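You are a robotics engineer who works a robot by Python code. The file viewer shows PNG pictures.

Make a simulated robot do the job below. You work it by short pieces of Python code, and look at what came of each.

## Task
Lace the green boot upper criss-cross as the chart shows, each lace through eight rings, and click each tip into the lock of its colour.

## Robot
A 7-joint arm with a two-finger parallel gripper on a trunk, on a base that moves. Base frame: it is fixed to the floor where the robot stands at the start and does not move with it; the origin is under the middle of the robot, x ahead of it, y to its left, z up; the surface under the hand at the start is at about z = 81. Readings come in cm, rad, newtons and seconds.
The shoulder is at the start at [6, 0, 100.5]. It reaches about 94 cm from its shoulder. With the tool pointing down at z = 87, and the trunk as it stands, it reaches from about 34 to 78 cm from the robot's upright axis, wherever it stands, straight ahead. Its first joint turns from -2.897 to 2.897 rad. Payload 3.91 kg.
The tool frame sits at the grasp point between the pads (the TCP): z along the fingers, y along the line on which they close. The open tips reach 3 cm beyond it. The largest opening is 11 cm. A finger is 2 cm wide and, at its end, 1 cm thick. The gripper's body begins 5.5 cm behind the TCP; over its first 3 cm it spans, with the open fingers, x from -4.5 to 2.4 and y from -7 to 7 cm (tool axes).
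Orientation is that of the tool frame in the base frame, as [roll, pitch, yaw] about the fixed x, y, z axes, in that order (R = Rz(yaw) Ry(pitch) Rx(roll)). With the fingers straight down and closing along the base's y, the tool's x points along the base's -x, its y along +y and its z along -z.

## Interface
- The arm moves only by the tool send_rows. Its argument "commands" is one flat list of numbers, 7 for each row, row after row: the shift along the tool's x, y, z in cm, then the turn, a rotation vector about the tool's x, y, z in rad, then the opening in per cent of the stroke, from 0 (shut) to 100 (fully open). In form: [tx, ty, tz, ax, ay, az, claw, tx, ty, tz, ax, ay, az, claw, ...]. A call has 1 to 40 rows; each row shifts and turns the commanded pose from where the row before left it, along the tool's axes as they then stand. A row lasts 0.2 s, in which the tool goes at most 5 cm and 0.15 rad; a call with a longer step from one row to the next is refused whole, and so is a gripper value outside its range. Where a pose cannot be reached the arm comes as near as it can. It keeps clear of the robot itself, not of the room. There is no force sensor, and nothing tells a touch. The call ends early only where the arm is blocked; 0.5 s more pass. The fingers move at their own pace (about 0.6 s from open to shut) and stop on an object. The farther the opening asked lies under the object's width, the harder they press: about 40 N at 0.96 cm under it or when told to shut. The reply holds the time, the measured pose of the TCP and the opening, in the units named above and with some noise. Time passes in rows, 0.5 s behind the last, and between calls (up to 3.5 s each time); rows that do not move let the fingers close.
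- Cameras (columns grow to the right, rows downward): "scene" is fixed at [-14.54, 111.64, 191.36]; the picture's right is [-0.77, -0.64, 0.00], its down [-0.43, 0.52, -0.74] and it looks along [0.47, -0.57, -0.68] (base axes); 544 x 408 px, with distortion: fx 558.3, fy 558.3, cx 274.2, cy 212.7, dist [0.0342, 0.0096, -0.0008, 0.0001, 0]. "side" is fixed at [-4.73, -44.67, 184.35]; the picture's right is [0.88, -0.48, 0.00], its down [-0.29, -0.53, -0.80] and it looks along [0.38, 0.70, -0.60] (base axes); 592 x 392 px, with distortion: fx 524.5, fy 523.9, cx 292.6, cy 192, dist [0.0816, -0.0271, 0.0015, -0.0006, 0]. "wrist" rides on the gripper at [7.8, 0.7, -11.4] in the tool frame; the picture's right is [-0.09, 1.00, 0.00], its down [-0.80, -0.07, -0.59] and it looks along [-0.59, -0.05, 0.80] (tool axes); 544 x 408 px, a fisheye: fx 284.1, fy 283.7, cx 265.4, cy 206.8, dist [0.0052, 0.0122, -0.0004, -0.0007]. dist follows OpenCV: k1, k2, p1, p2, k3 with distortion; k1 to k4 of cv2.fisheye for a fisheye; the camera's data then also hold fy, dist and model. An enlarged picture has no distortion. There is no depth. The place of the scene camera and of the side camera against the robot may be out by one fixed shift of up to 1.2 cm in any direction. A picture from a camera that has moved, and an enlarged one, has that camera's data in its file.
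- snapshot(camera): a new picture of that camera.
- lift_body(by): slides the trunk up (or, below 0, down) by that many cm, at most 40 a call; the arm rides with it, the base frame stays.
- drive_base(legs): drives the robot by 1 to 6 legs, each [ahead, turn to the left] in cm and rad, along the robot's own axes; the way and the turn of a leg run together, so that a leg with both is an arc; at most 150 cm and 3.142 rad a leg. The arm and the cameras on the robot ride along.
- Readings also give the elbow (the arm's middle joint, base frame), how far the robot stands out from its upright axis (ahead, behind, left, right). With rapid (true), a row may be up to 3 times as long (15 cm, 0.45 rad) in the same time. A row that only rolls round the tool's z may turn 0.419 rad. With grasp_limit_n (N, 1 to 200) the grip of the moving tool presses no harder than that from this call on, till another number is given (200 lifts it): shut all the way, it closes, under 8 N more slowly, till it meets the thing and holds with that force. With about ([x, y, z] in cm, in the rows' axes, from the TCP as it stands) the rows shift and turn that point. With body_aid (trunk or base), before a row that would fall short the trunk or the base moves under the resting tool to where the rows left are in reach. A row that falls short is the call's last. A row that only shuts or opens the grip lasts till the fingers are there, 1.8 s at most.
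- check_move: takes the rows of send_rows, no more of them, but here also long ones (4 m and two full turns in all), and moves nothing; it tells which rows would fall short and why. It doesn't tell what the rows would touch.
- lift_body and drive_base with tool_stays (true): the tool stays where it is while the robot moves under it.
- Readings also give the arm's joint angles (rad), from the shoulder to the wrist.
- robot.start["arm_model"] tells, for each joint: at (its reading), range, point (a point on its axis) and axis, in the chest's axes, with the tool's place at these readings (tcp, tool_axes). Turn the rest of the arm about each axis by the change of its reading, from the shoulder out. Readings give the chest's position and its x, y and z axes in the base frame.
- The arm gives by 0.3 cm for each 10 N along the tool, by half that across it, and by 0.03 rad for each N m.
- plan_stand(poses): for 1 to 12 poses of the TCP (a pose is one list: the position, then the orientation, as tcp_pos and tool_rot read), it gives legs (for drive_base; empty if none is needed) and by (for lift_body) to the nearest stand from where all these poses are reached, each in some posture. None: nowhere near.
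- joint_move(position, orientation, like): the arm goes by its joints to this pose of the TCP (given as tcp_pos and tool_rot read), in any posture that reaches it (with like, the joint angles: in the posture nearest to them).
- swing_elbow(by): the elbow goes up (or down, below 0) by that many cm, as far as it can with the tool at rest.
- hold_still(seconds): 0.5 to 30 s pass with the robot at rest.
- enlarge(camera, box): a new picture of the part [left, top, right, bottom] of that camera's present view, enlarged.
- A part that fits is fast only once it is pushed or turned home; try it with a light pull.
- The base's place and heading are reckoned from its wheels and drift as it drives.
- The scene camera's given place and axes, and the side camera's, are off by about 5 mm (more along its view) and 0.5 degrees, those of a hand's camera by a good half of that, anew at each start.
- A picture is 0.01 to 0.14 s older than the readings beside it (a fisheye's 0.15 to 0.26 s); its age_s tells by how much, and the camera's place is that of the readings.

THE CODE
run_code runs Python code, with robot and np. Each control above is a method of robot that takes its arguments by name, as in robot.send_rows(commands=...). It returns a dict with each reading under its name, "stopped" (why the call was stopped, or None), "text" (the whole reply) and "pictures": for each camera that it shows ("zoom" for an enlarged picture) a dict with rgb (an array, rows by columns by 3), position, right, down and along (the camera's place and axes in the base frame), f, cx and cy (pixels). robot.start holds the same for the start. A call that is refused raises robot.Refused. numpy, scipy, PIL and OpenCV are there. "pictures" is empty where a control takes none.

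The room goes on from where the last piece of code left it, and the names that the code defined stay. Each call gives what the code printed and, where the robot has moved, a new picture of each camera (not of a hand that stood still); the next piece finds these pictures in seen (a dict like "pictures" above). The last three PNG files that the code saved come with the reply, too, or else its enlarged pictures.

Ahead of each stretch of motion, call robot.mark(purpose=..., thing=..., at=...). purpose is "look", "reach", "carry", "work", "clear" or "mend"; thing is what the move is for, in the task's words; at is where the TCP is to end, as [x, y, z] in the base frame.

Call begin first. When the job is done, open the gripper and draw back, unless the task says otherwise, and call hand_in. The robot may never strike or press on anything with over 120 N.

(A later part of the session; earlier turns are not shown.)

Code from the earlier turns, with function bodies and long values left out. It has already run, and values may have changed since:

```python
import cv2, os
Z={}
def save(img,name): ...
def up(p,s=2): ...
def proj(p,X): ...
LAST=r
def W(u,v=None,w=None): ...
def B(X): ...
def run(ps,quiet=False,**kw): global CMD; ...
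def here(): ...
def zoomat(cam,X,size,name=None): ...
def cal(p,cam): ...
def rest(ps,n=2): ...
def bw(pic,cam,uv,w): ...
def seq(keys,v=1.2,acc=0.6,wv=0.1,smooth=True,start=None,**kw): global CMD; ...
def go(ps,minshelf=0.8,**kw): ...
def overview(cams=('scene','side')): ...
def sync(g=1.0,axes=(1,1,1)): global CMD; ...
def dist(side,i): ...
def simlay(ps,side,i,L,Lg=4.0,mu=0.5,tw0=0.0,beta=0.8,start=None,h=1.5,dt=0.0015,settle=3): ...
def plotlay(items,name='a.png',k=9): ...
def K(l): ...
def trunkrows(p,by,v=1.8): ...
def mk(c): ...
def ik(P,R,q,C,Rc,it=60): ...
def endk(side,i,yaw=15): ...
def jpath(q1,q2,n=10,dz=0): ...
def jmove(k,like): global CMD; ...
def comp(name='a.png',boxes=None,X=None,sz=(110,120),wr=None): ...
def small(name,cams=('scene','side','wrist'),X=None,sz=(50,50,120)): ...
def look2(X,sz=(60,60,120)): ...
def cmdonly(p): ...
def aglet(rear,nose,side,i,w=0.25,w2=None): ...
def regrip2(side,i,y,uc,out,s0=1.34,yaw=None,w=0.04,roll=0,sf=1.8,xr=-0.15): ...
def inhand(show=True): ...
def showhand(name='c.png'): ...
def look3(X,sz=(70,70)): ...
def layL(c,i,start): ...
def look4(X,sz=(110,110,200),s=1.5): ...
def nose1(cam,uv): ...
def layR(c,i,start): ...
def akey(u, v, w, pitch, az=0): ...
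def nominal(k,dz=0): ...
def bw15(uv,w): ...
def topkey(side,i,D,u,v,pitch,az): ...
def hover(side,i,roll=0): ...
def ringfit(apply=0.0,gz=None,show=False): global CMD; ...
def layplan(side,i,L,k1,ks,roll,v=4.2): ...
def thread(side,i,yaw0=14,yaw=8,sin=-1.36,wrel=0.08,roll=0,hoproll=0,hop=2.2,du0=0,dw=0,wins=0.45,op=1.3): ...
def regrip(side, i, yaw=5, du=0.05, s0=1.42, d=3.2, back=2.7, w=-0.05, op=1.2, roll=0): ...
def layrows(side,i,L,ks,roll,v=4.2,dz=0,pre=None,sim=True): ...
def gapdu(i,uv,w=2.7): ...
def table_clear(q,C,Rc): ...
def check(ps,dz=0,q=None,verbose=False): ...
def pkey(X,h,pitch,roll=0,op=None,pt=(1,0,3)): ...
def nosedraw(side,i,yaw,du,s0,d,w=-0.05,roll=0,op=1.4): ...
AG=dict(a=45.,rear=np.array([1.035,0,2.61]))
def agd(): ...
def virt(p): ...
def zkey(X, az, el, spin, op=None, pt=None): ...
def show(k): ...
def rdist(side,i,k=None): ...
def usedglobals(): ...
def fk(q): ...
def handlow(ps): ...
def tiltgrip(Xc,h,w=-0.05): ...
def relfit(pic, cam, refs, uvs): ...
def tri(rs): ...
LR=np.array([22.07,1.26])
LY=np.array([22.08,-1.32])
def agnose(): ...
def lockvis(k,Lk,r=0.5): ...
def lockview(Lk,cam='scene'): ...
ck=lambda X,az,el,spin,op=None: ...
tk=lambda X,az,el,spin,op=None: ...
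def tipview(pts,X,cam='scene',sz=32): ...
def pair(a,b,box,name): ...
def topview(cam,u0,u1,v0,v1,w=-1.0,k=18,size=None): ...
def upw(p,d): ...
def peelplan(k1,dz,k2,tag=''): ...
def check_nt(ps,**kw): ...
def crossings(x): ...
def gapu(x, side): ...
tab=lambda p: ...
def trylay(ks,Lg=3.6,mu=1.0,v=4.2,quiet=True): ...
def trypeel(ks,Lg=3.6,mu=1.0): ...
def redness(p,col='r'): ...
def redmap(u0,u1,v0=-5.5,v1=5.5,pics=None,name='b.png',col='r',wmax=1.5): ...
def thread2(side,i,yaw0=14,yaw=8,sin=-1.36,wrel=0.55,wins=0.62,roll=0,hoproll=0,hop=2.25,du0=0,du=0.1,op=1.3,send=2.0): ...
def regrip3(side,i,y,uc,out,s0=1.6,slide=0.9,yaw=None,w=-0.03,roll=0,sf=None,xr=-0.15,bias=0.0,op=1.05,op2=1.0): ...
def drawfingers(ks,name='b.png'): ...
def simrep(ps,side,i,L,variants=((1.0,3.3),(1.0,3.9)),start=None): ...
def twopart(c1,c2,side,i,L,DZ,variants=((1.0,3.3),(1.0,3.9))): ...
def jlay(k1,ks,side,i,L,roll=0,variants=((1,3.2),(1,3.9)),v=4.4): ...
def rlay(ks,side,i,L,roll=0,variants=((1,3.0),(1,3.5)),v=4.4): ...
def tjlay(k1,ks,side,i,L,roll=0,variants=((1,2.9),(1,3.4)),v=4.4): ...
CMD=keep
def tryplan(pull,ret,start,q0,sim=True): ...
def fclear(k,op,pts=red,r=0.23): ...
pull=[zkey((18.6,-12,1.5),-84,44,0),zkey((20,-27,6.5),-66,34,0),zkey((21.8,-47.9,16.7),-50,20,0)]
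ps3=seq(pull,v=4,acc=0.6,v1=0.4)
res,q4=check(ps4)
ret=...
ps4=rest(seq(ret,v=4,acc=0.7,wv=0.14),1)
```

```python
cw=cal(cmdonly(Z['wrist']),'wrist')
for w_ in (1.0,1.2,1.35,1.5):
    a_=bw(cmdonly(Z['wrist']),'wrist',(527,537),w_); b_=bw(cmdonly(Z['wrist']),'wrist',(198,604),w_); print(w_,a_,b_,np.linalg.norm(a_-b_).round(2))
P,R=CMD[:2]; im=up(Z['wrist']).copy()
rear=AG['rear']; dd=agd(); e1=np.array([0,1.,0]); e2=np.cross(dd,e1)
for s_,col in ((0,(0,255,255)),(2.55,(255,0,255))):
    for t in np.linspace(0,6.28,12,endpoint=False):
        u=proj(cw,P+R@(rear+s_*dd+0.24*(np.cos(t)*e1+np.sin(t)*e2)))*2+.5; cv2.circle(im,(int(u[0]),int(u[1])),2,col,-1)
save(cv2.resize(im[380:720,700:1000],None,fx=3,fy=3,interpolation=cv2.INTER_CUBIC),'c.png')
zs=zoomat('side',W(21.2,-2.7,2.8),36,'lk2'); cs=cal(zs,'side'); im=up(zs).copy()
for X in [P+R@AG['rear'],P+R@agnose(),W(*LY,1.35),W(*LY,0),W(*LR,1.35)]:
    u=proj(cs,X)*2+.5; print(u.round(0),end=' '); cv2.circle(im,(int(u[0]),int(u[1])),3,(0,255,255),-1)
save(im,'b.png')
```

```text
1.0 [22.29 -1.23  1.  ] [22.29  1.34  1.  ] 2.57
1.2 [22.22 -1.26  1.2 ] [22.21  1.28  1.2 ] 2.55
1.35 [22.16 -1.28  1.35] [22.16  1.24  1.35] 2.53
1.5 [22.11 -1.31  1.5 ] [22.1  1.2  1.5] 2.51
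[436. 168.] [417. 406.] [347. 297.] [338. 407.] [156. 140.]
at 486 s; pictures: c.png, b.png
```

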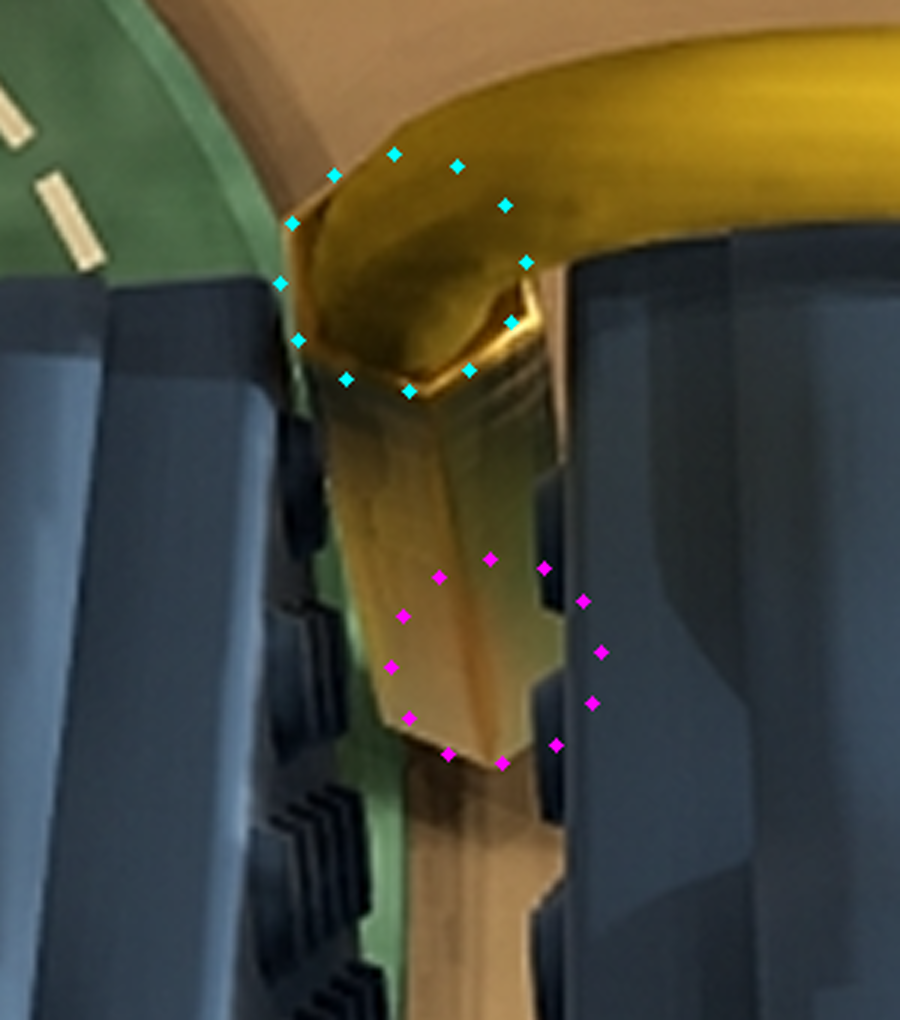

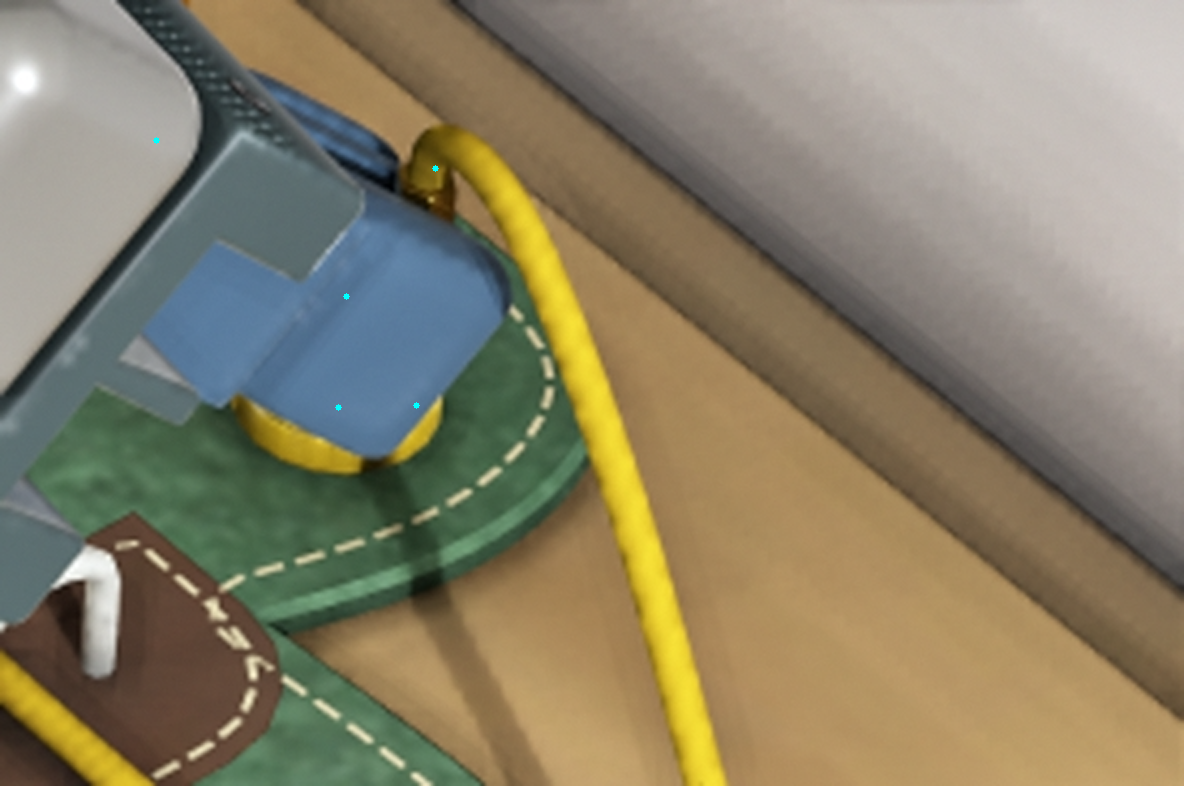

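```python
TY=np.array([22.14,-1.29])
ps5=rest(seq([zkey((TY[0]-0.35,TY[1]-0.55,2.35),-7,45,-180),zkey((*TY,1.85),-7,45,-180)],v=0.9,acc=0.4),2)
print([round(float(fclear(k,0.45)),2) for k in ps5])
robot.mark(purpose='carry',thing='yellow lace tip over the yellow lock',at=[float(x) for x in ps5[-1][0]])
go(ps5)
lockview(LY,'scene')
P,R=CMD[:2]
zs=zoomat('side',W(*LY,2.3),36,'lk2'); cs=cal(zs,'side'); im=up(zs).copy()
for X in [P+R@AG['rear'],P+R@agnose(),W(*LY,1.35),W(*LY,0),W(*LR,1.35)]:
    u=proj(cs,X)*2+.5; print(u.round(0),end=' '); cv2.circle(im,(int(u[0]),int(u[1])),3,(0,255,255),-1)
save(im,'a.png')
```

```text
[3.14, 2.27, 1.45, 1.05, 1.05, 1.05]
rows 6 ikerr 0.00 shelf 6.6 wall 7.6 dq 0.02 lim 0.59 q6min 0.56 q end [-0.06  0.14 -0.06  1.76 -0.55  0.57 -2.36]
t 487.2 stop None tipB [21.73 -1.25  3.44] err [ 0.02 -0.01 -0.02] rd [-0.06 -0.09  0.07] rot err [0.001, 0.006, 0.001] w 0.44 q [-0.06  0.14 -0.06  1.76 -0.56  0.56 -2.35] chest z 72.05 shelf [7.2 7.6]
[473. 248.] [496. 477.] [508. 518.] [519. 626.] readings [ 0.02 -0.01 -0.02] [-0.06 -0.09  0.07]
[402. 111.] [384. 346.] [378. 392.] [369. 503.] [187. 236.]
at 487 s; pictures: scene, wrist, side, b.png, c.png, a.png
```

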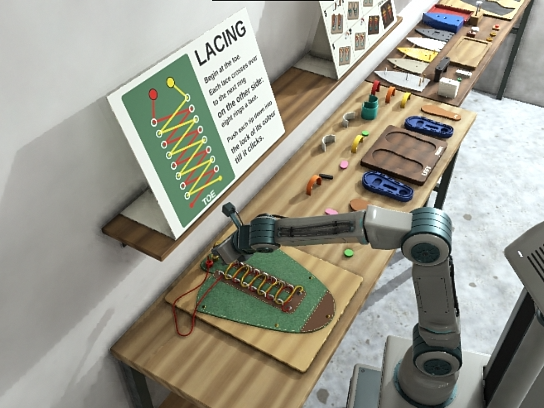

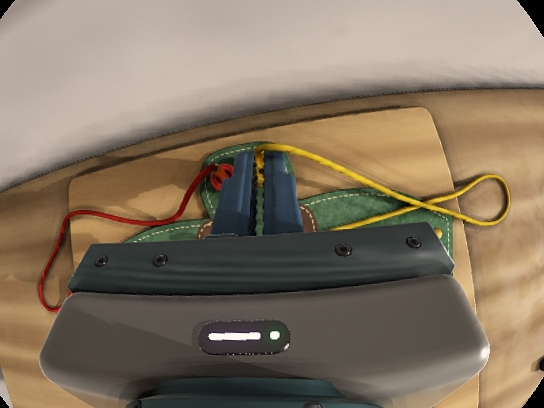

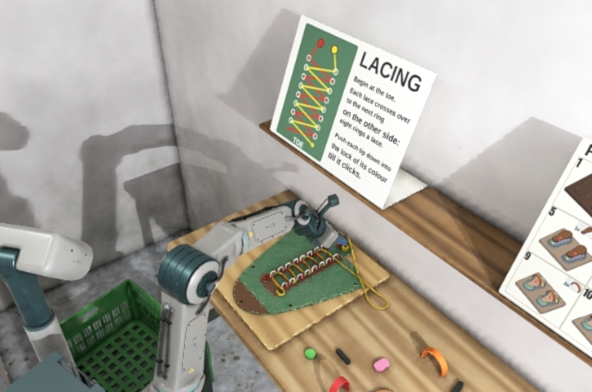

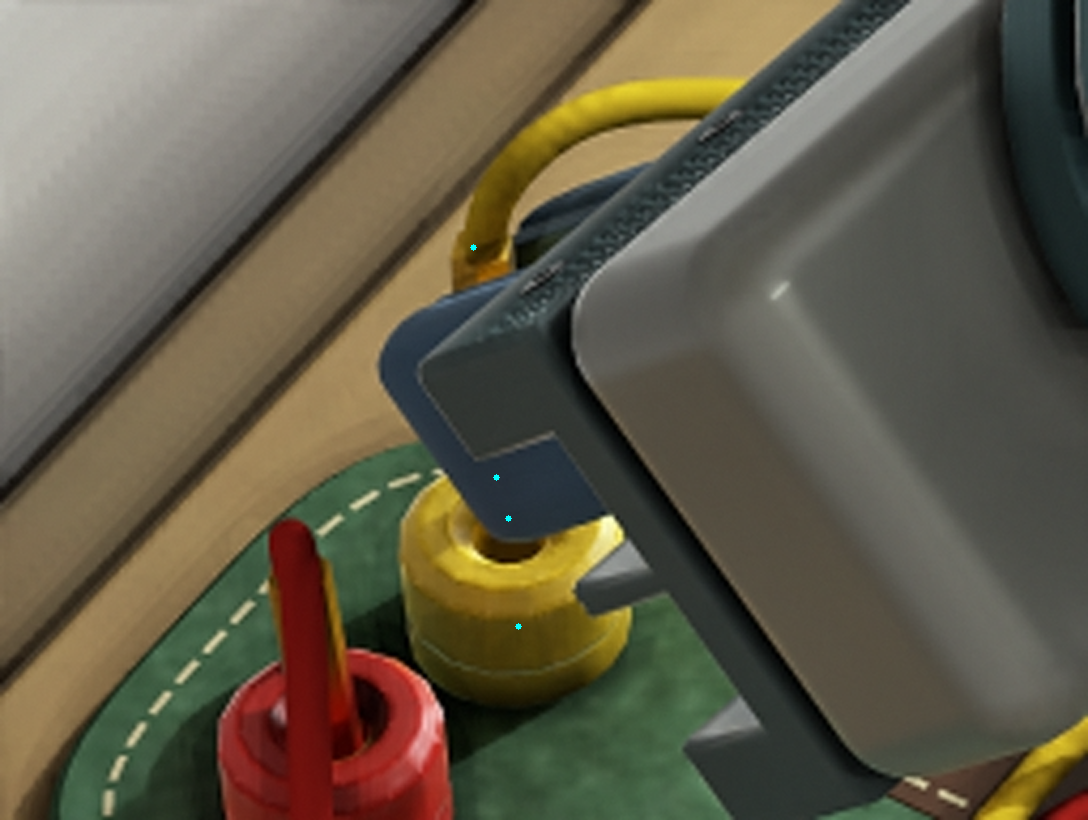

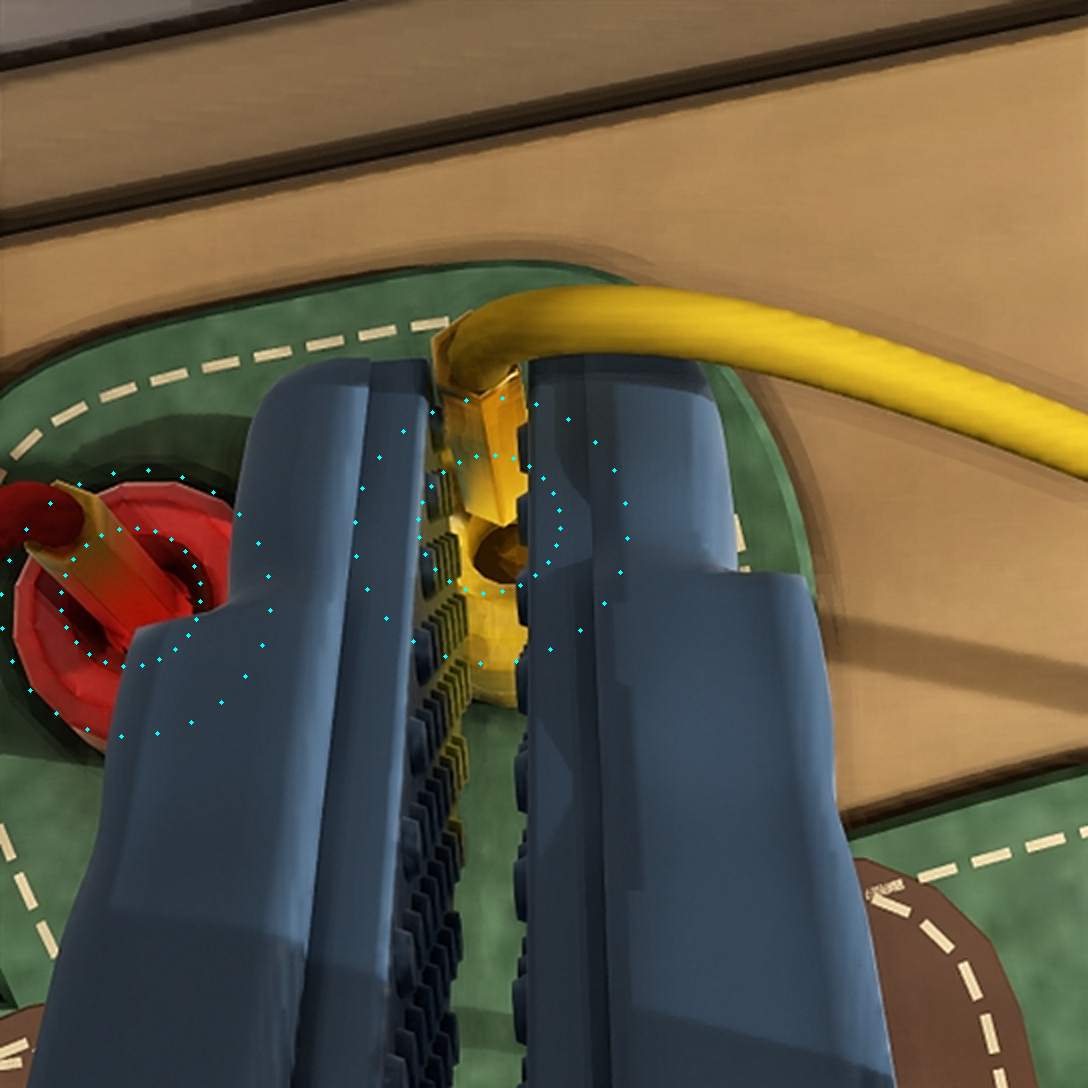

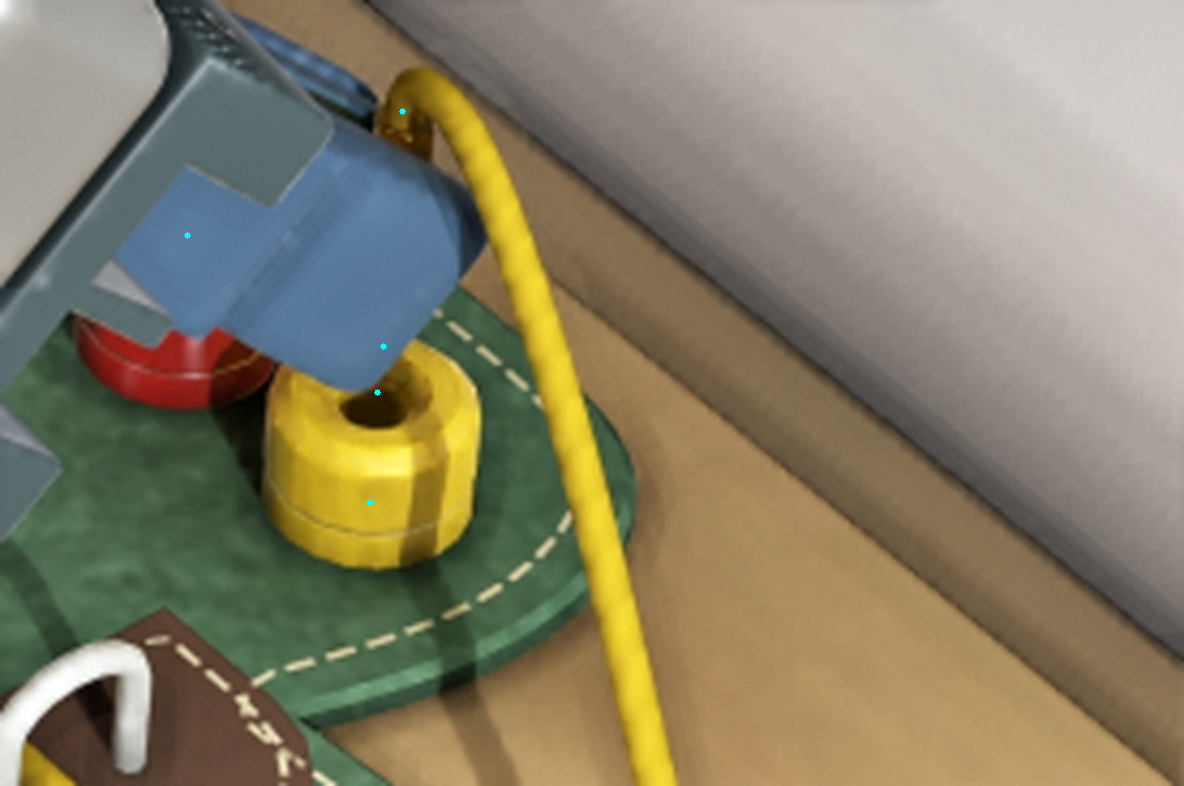

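```python
pw=cmdonly(Z['wrist']); cw=cal(pw,'wrist')
for w_ in (1.35,1.5): print(bw(pw,'wrist',(501,532),w_), bw(pw,'wrist',(143,608),w_))
im=up(Z['wrist']).copy()
for (cu,cv_),col in (((22.05,-1.31),(0,255,255)),):
    for t in np.linspace(0,6.28,24,endpoint=False):
        for r_,w_ in ((0.3,1.15),(0.3,0.5),(0.97,1.25)):
            for dv_ in (0,2.56):
                u=proj(cw,W(cu+r_*np.cos(t),cv_+dv_+r_*np.sin(t),w_))*2+.5; cv2.circle(im,(int(u[0]),int(u[1])),1,col,-1)
for w_ in (1.85,1.35,0.5):
    u=proj(cw,W(*TY,w_))*2+.5; cv2.circle(im,(int(u[0]),int(u[1])),2,(255,0,255),-1)
save(cv2.resize(im[380:780,0:620],None,fx=1.9,fy=1.9,interpolation=cv2.INTER_CUBIC),'c.png')
```

```text
[22.09 -1.2   1.35] [22.05  1.32  1.35]
[22.04 -1.2   1.5 ] [22.01  1.3   1.5 ]
at 487 s; pictures: c.png
```

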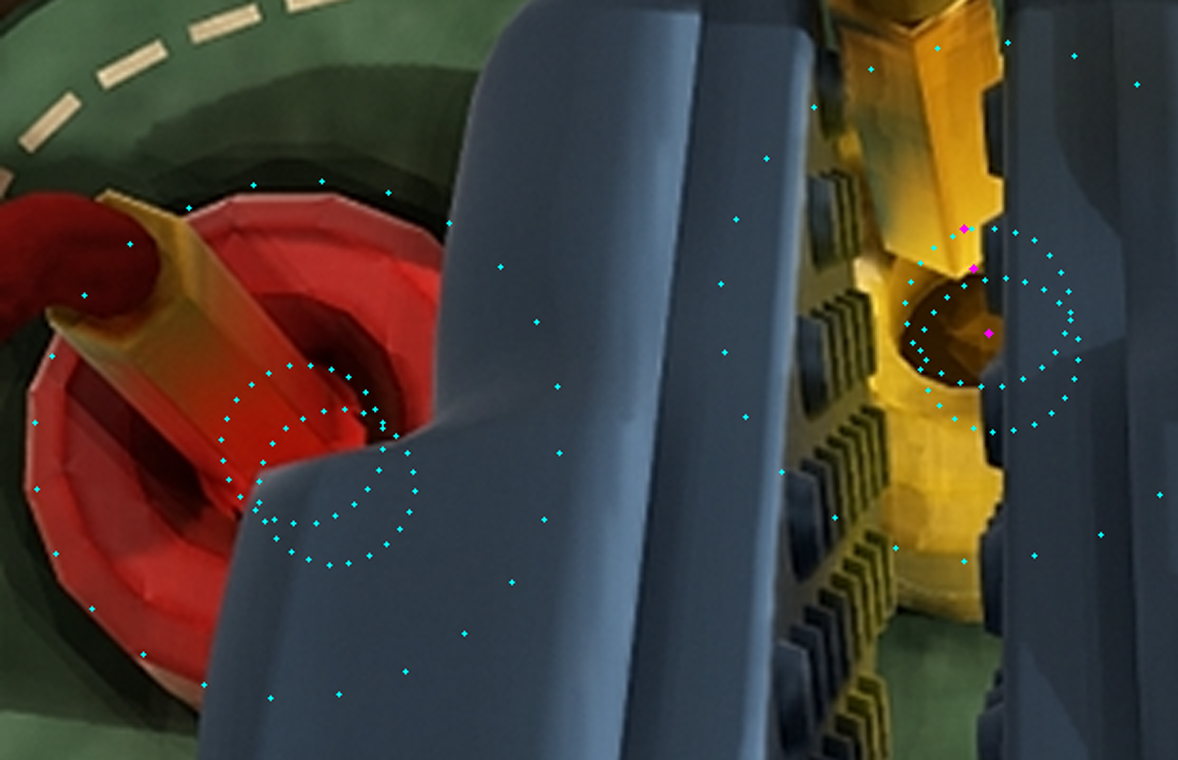

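```python
TY=np.array([22.07,-1.24])
ps6=rest(seq([zkey((*TY,1.45),-7,45,-180),zkey((*TY,-0.15),-7,45,-180)],v=0.35,acc=0.3),2)
robot.mark(purpose='work',thing='click yellow lace tip into the yellow lock',at=[float(x) for x in ps6[-1][0]])
go(ps6,grasp_limit_n=22)
def views(tag):
    Z[tag+'s']=zoomat('scene',W(*LY,2.0),32); Z[tag+'d']=zoomat('side',W(*LY,2.0),35); Z[tag+'w']=robot.enlarge(camera='wrist',box=[215,110,305,200])['pictures']['zoom']
    Pm,_=here(); n=lambda P_: B(P_+CMD[1]@agnose()); print('nose by readings',n(Pm),n(np.array(LAST['tcp_pos'])),'cmd',n(CMD[0]),'width',LAST['width'])
views('push')
save(up(Z['pushs']),'b.png'); save(up(Z['pushd']),'a.png'); save(np.hstack([Z['now_y']['rgb'],Z['pushw']['rgb']]),'c.png')
```

```text
rows 8 ikerr 0.00 shelf 7.6 wall 7.7 dq 0.01 lim 0.66 q6min 0.52 q end [-0.07  0.15 -0.07  1.8  -0.59  0.52 -2.3 ]
t 488.9 stop None tipB [21.75 -1.14  2.08] err [0.1  0.04 0.6 ] rd [-0.05 -0.12  0.44] rot err [0.003, 0.017, 0.003] w 0.44 q [-0.07  0.15 -0.07  1.8  -0.6   0.52 -2.29] chest z 71.97 shelf [8.8 8. ]
nose by readings [22.17 -1.2   0.45] [22.02 -1.36  0.29] cmd [22.07 -1.24 -0.15] width 0.44
at 489 s; pictures: scene, wrist, side, b.png, a.png, c.png
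```

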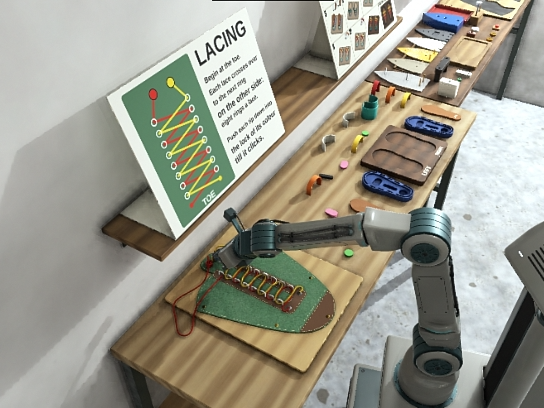

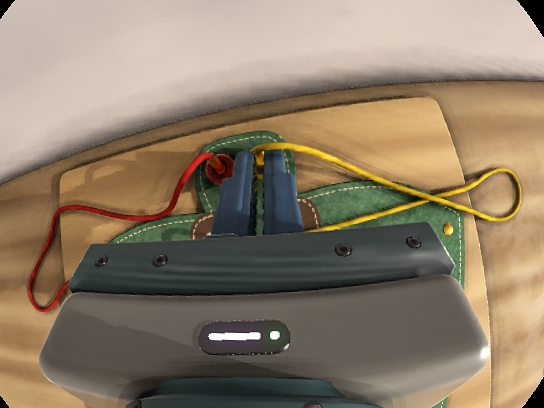

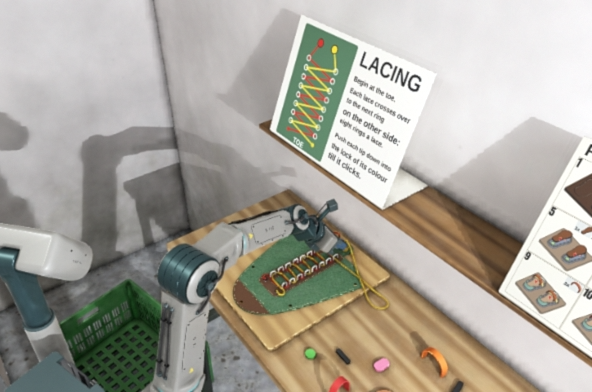

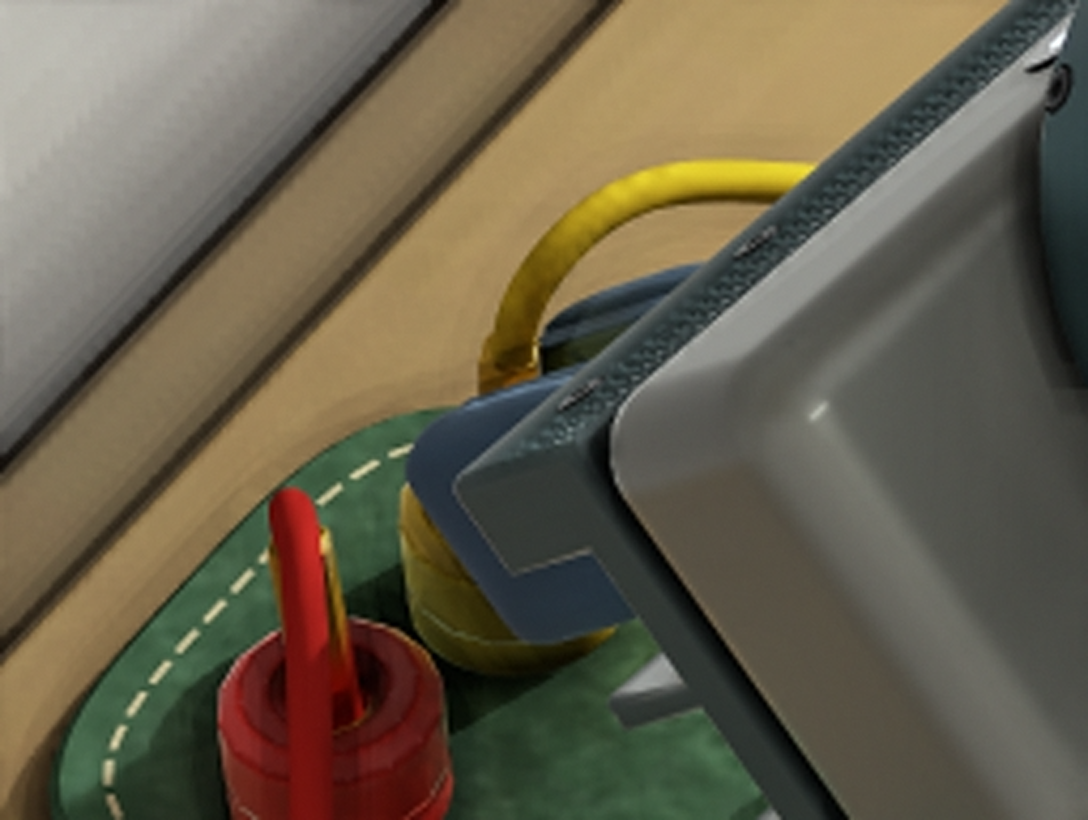

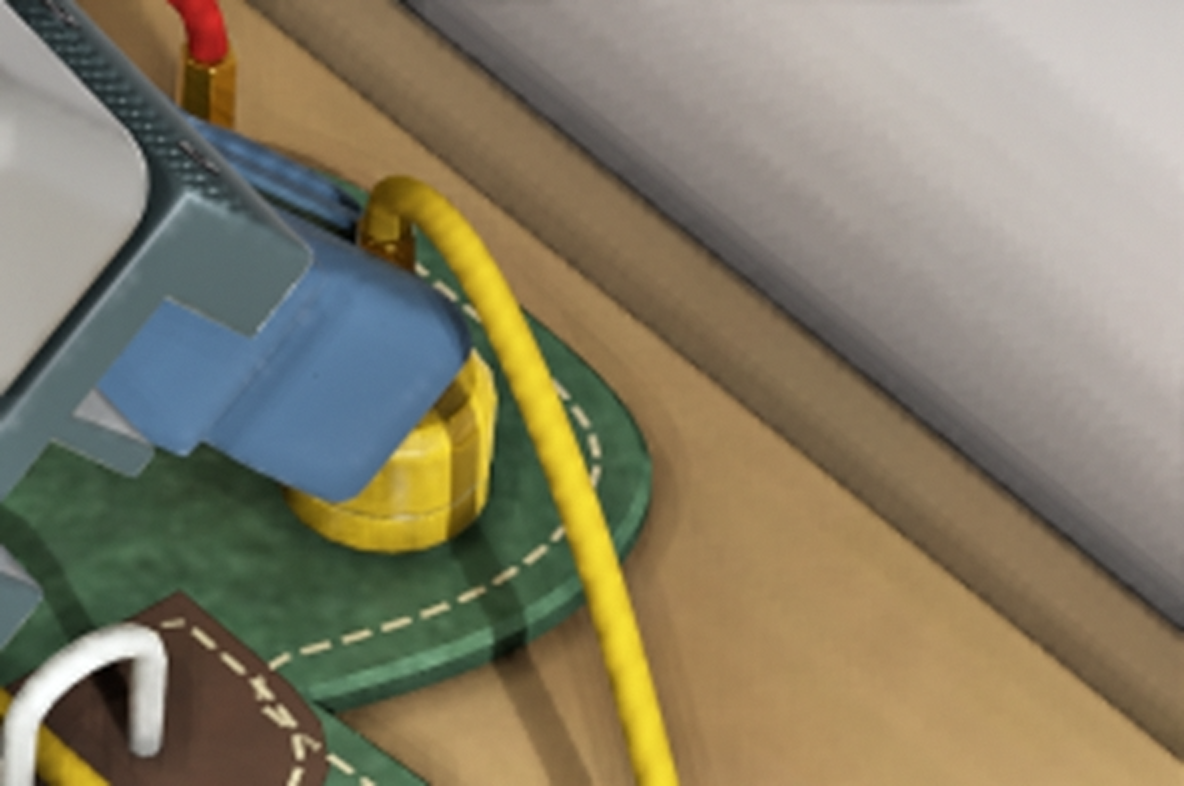

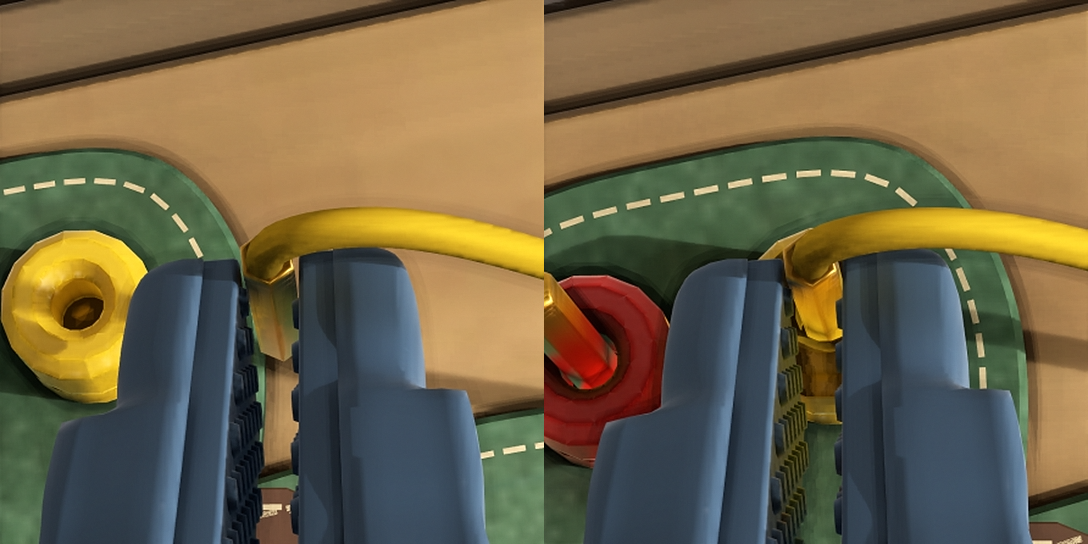

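```python
robot.mark(purpose='work',thing='light pull on the yellow lace tip in its lock',at=[float(x) for x in zkey((*TY,0.85),-7,45,-180)[0]])
run(rest(seq([zkey((TY[0],TY[1]-0.02,0.42),-7,45,-180)],v=0.35,acc=0.3),1))
views('rest')
run(rest(seq([zkey((TY[0],TY[1]-0.02,0.85),-7,45,-180)],v=0.25,acc=0.25),2),grasp_limit_n=4)
views('pull')
pair(Z['rests'],Z['pulls'],(300,300,1000,1100),'b.png'); pair(Z['restd'],Z['pulld'],(250,0,950,900),'a.png'); save(np.hstack([Z['restw']['rgb'],Z['pullw']['rgb']]),'c.png')
```

```text
t 490.2 stop None tipB [21.59 -1.12  2.05] err [-0.02  0.09  0.03] rd [-0.   -0.11 -0.08] rot err [0.001, -0.002, 0.003] w 0.44 q [-0.06  0.15 -0.07  1.79 -0.57  0.54 -2.33] chest z 71.96 shelf [8.7 7.7]
nose by readings [22.05 -1.17  0.45] [22.07 -1.37  0.34] cmd [22.07 -1.26  0.42] width 0.44
t 491.8 stop None tipB [21.65 -1.28  2.51] err [ 0.02 -0.08  0.05] rd [ 0.   -0.07  0.13] rot err [0.002, 0.008, 0.003] w 0.51 q [-0.06  0.15 -0.07  1.78 -0.58  0.54 -2.32] chest z 71.96 shelf [8.3 7.7]
nose by readings [22.09 -1.34  0.9 ] [22.07 -1.33  0.98] cmd [22.07 -1.26  0.85] width 0.51
at 492 s; pictures: scene, wrist, side, b.png, a.png, c.png
```

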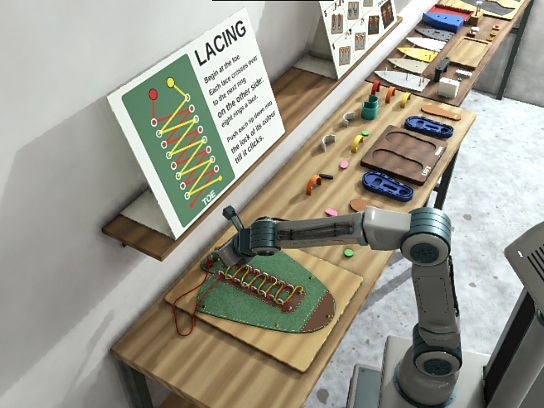

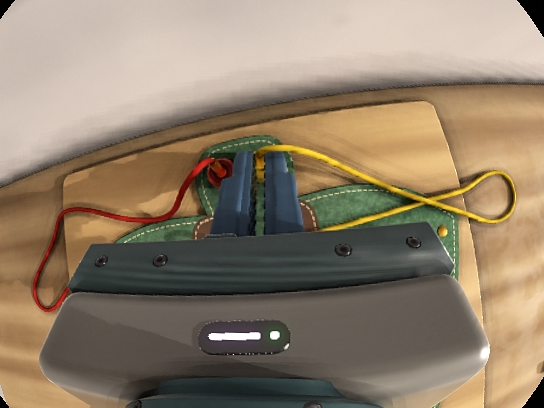

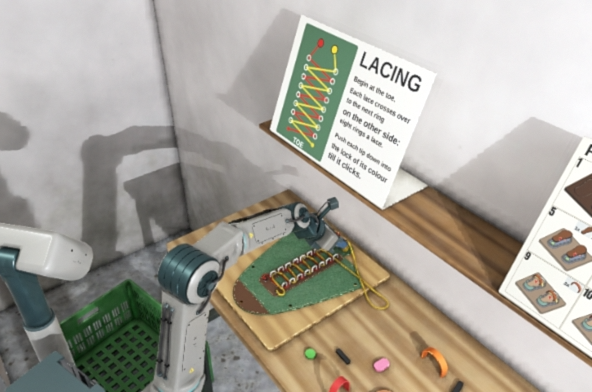

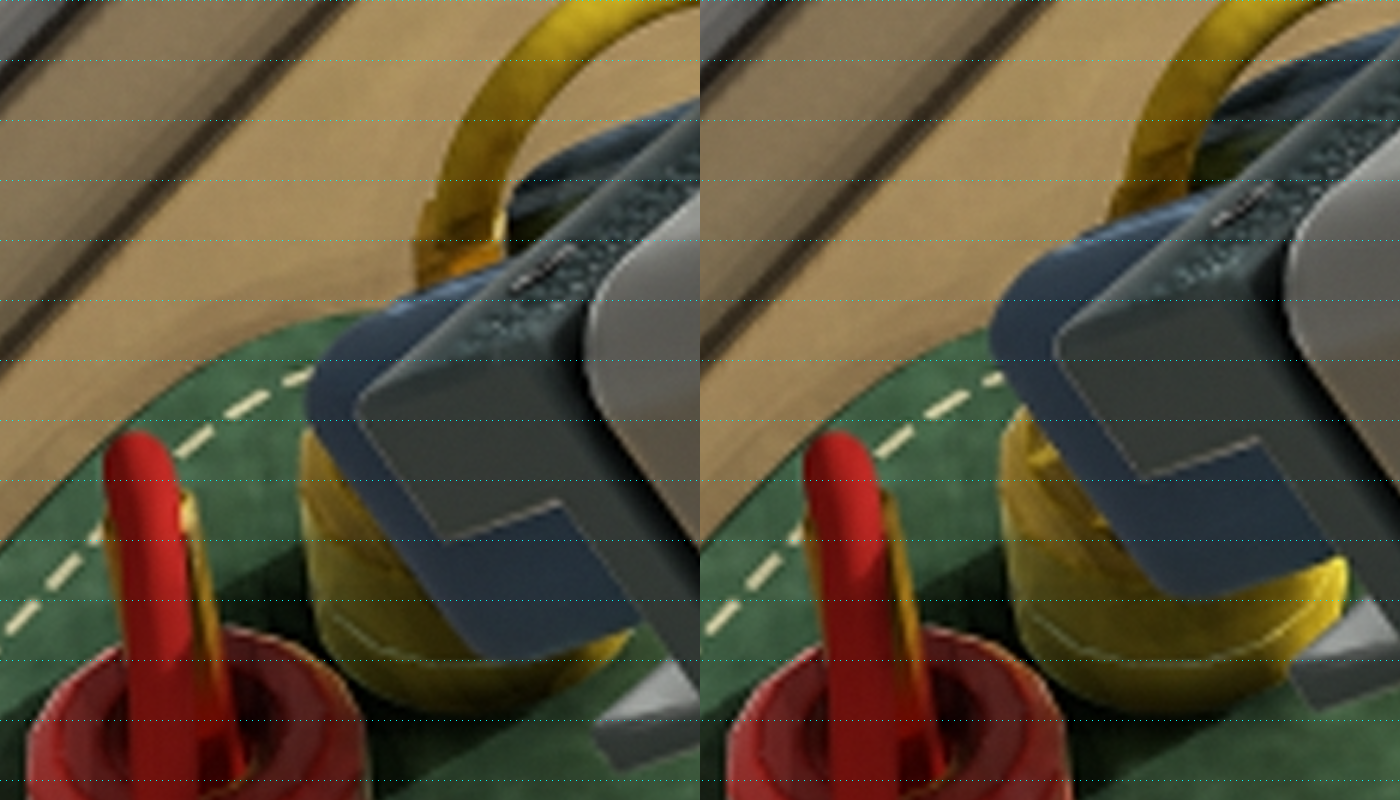

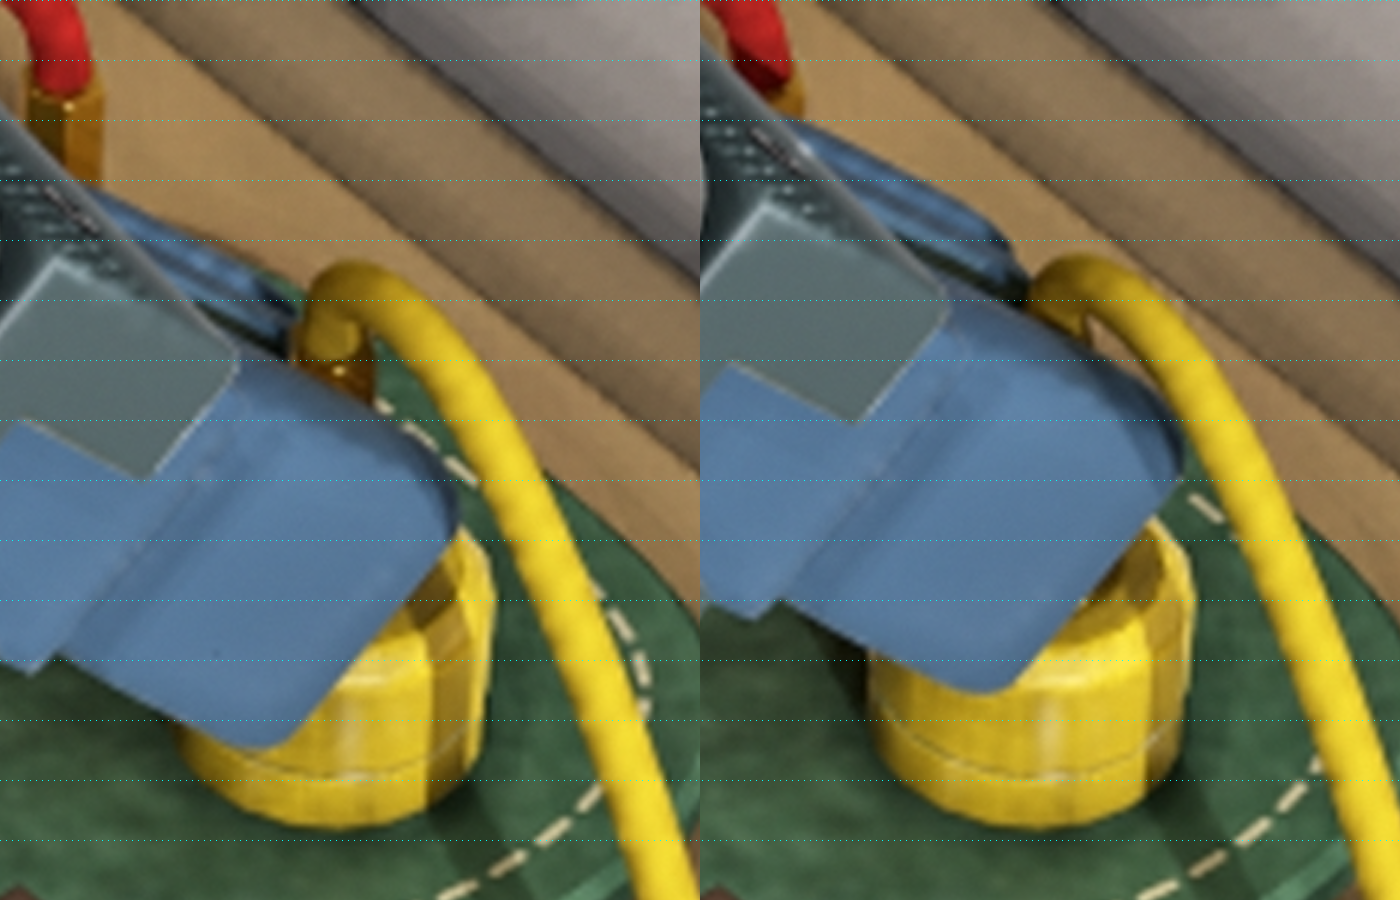

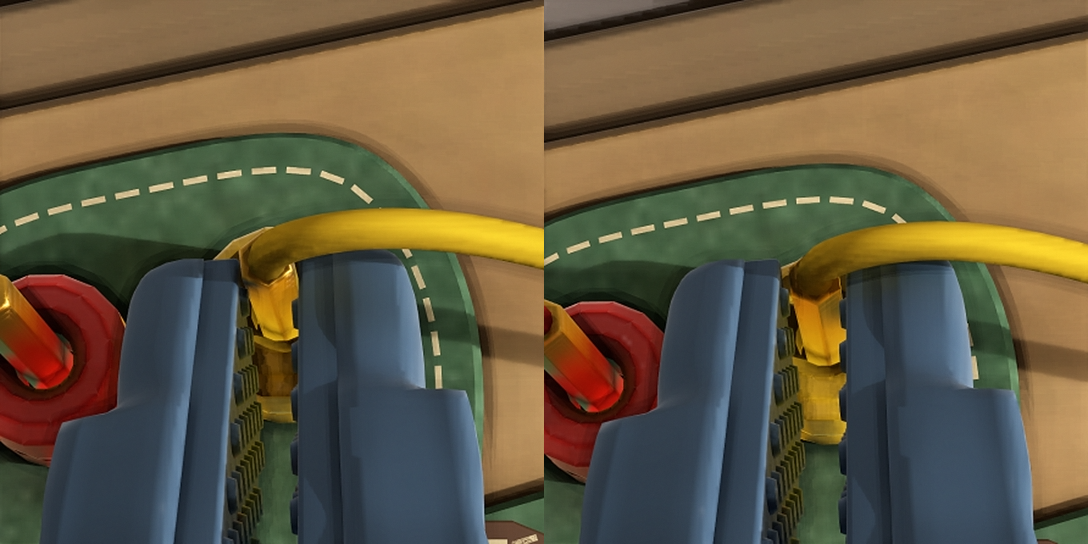

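```python
z=robot.enlarge(camera='wrist',box=[240,135,280,175])['pictures']['zoom']
save(up(z),'c.png')
print(LAST['width'])
```

```text
0.51
at 492 s; pictures: c.png
```

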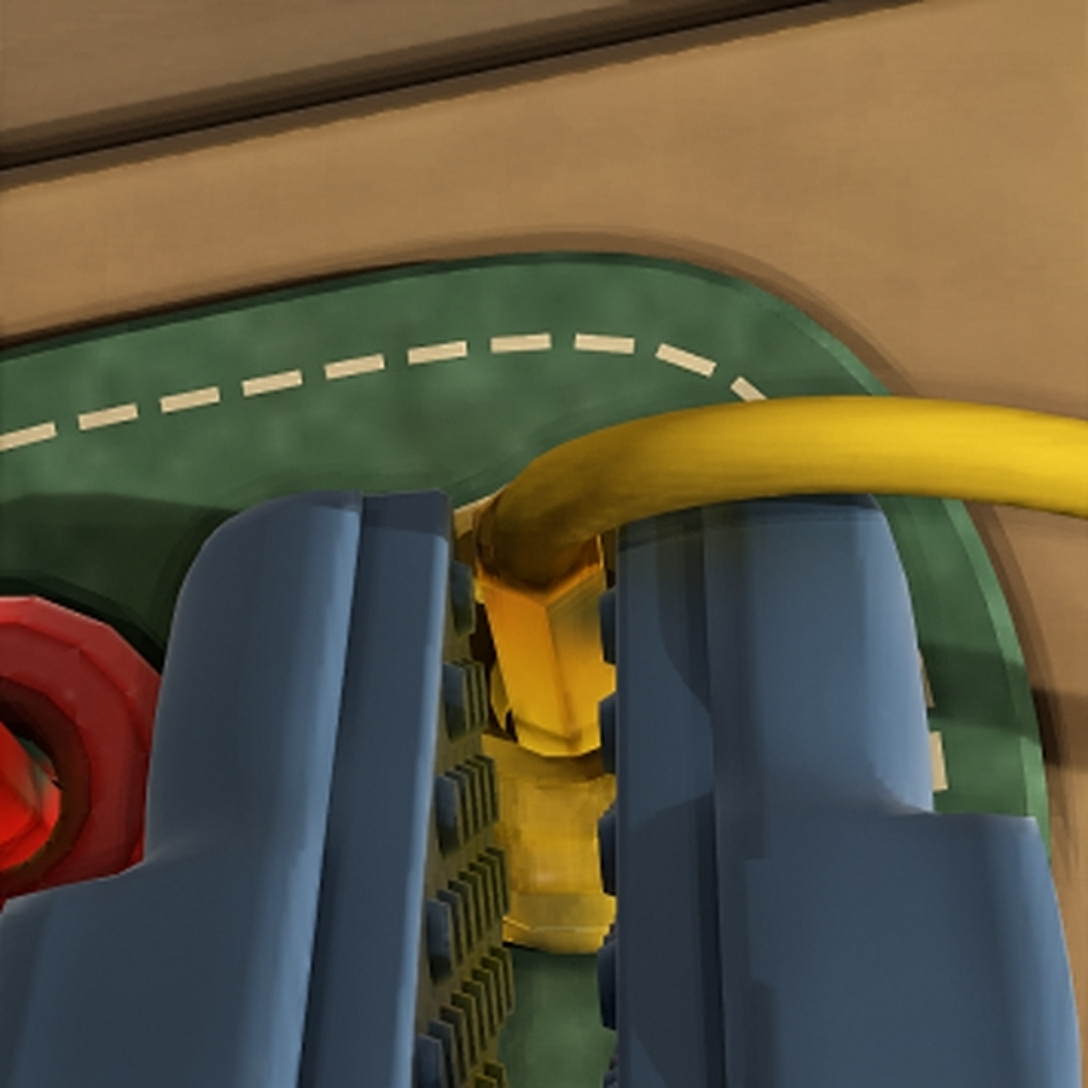

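```python
robot.mark(purpose='work',thing='press the yellow lace tip home in its lock',at=[float(x) for x in zkey((*TY,0.2),-7,45,-180)[0]])
run(rest(seq([zkey((TY[0],TY[1]-0.02,0.2),-7,45,-180)],v=0.35,acc=0.3),2))
views('rest2')
pair(Z['pulld'],Z['rest2d'],(250,0,950,900),'a.png'); save(np.hstack([Z['pullw']['rgb'],Z['rest2w']['rgb']]),'c.png')
```

```text
t 492.7 stop None tipB [21.49 -1.23  1.95] err [-0.15 -0.02  0.13] rd [-0.11 -0.13  0.07] rot err [0.001, 0.009, -0.0] w 0.5 q [-0.07  0.15 -0.07  1.8  -0.59  0.52 -2.3 ] chest z 71.96 shelf [8.9 7.8]
nose by readings [21.92 -1.28  0.33] [21.96 -1.39  0.27] cmd [22.07 -1.26  0.2 ] width 0.5
at 493 s; pictures: scene, wrist, side, a.png, c.png
```

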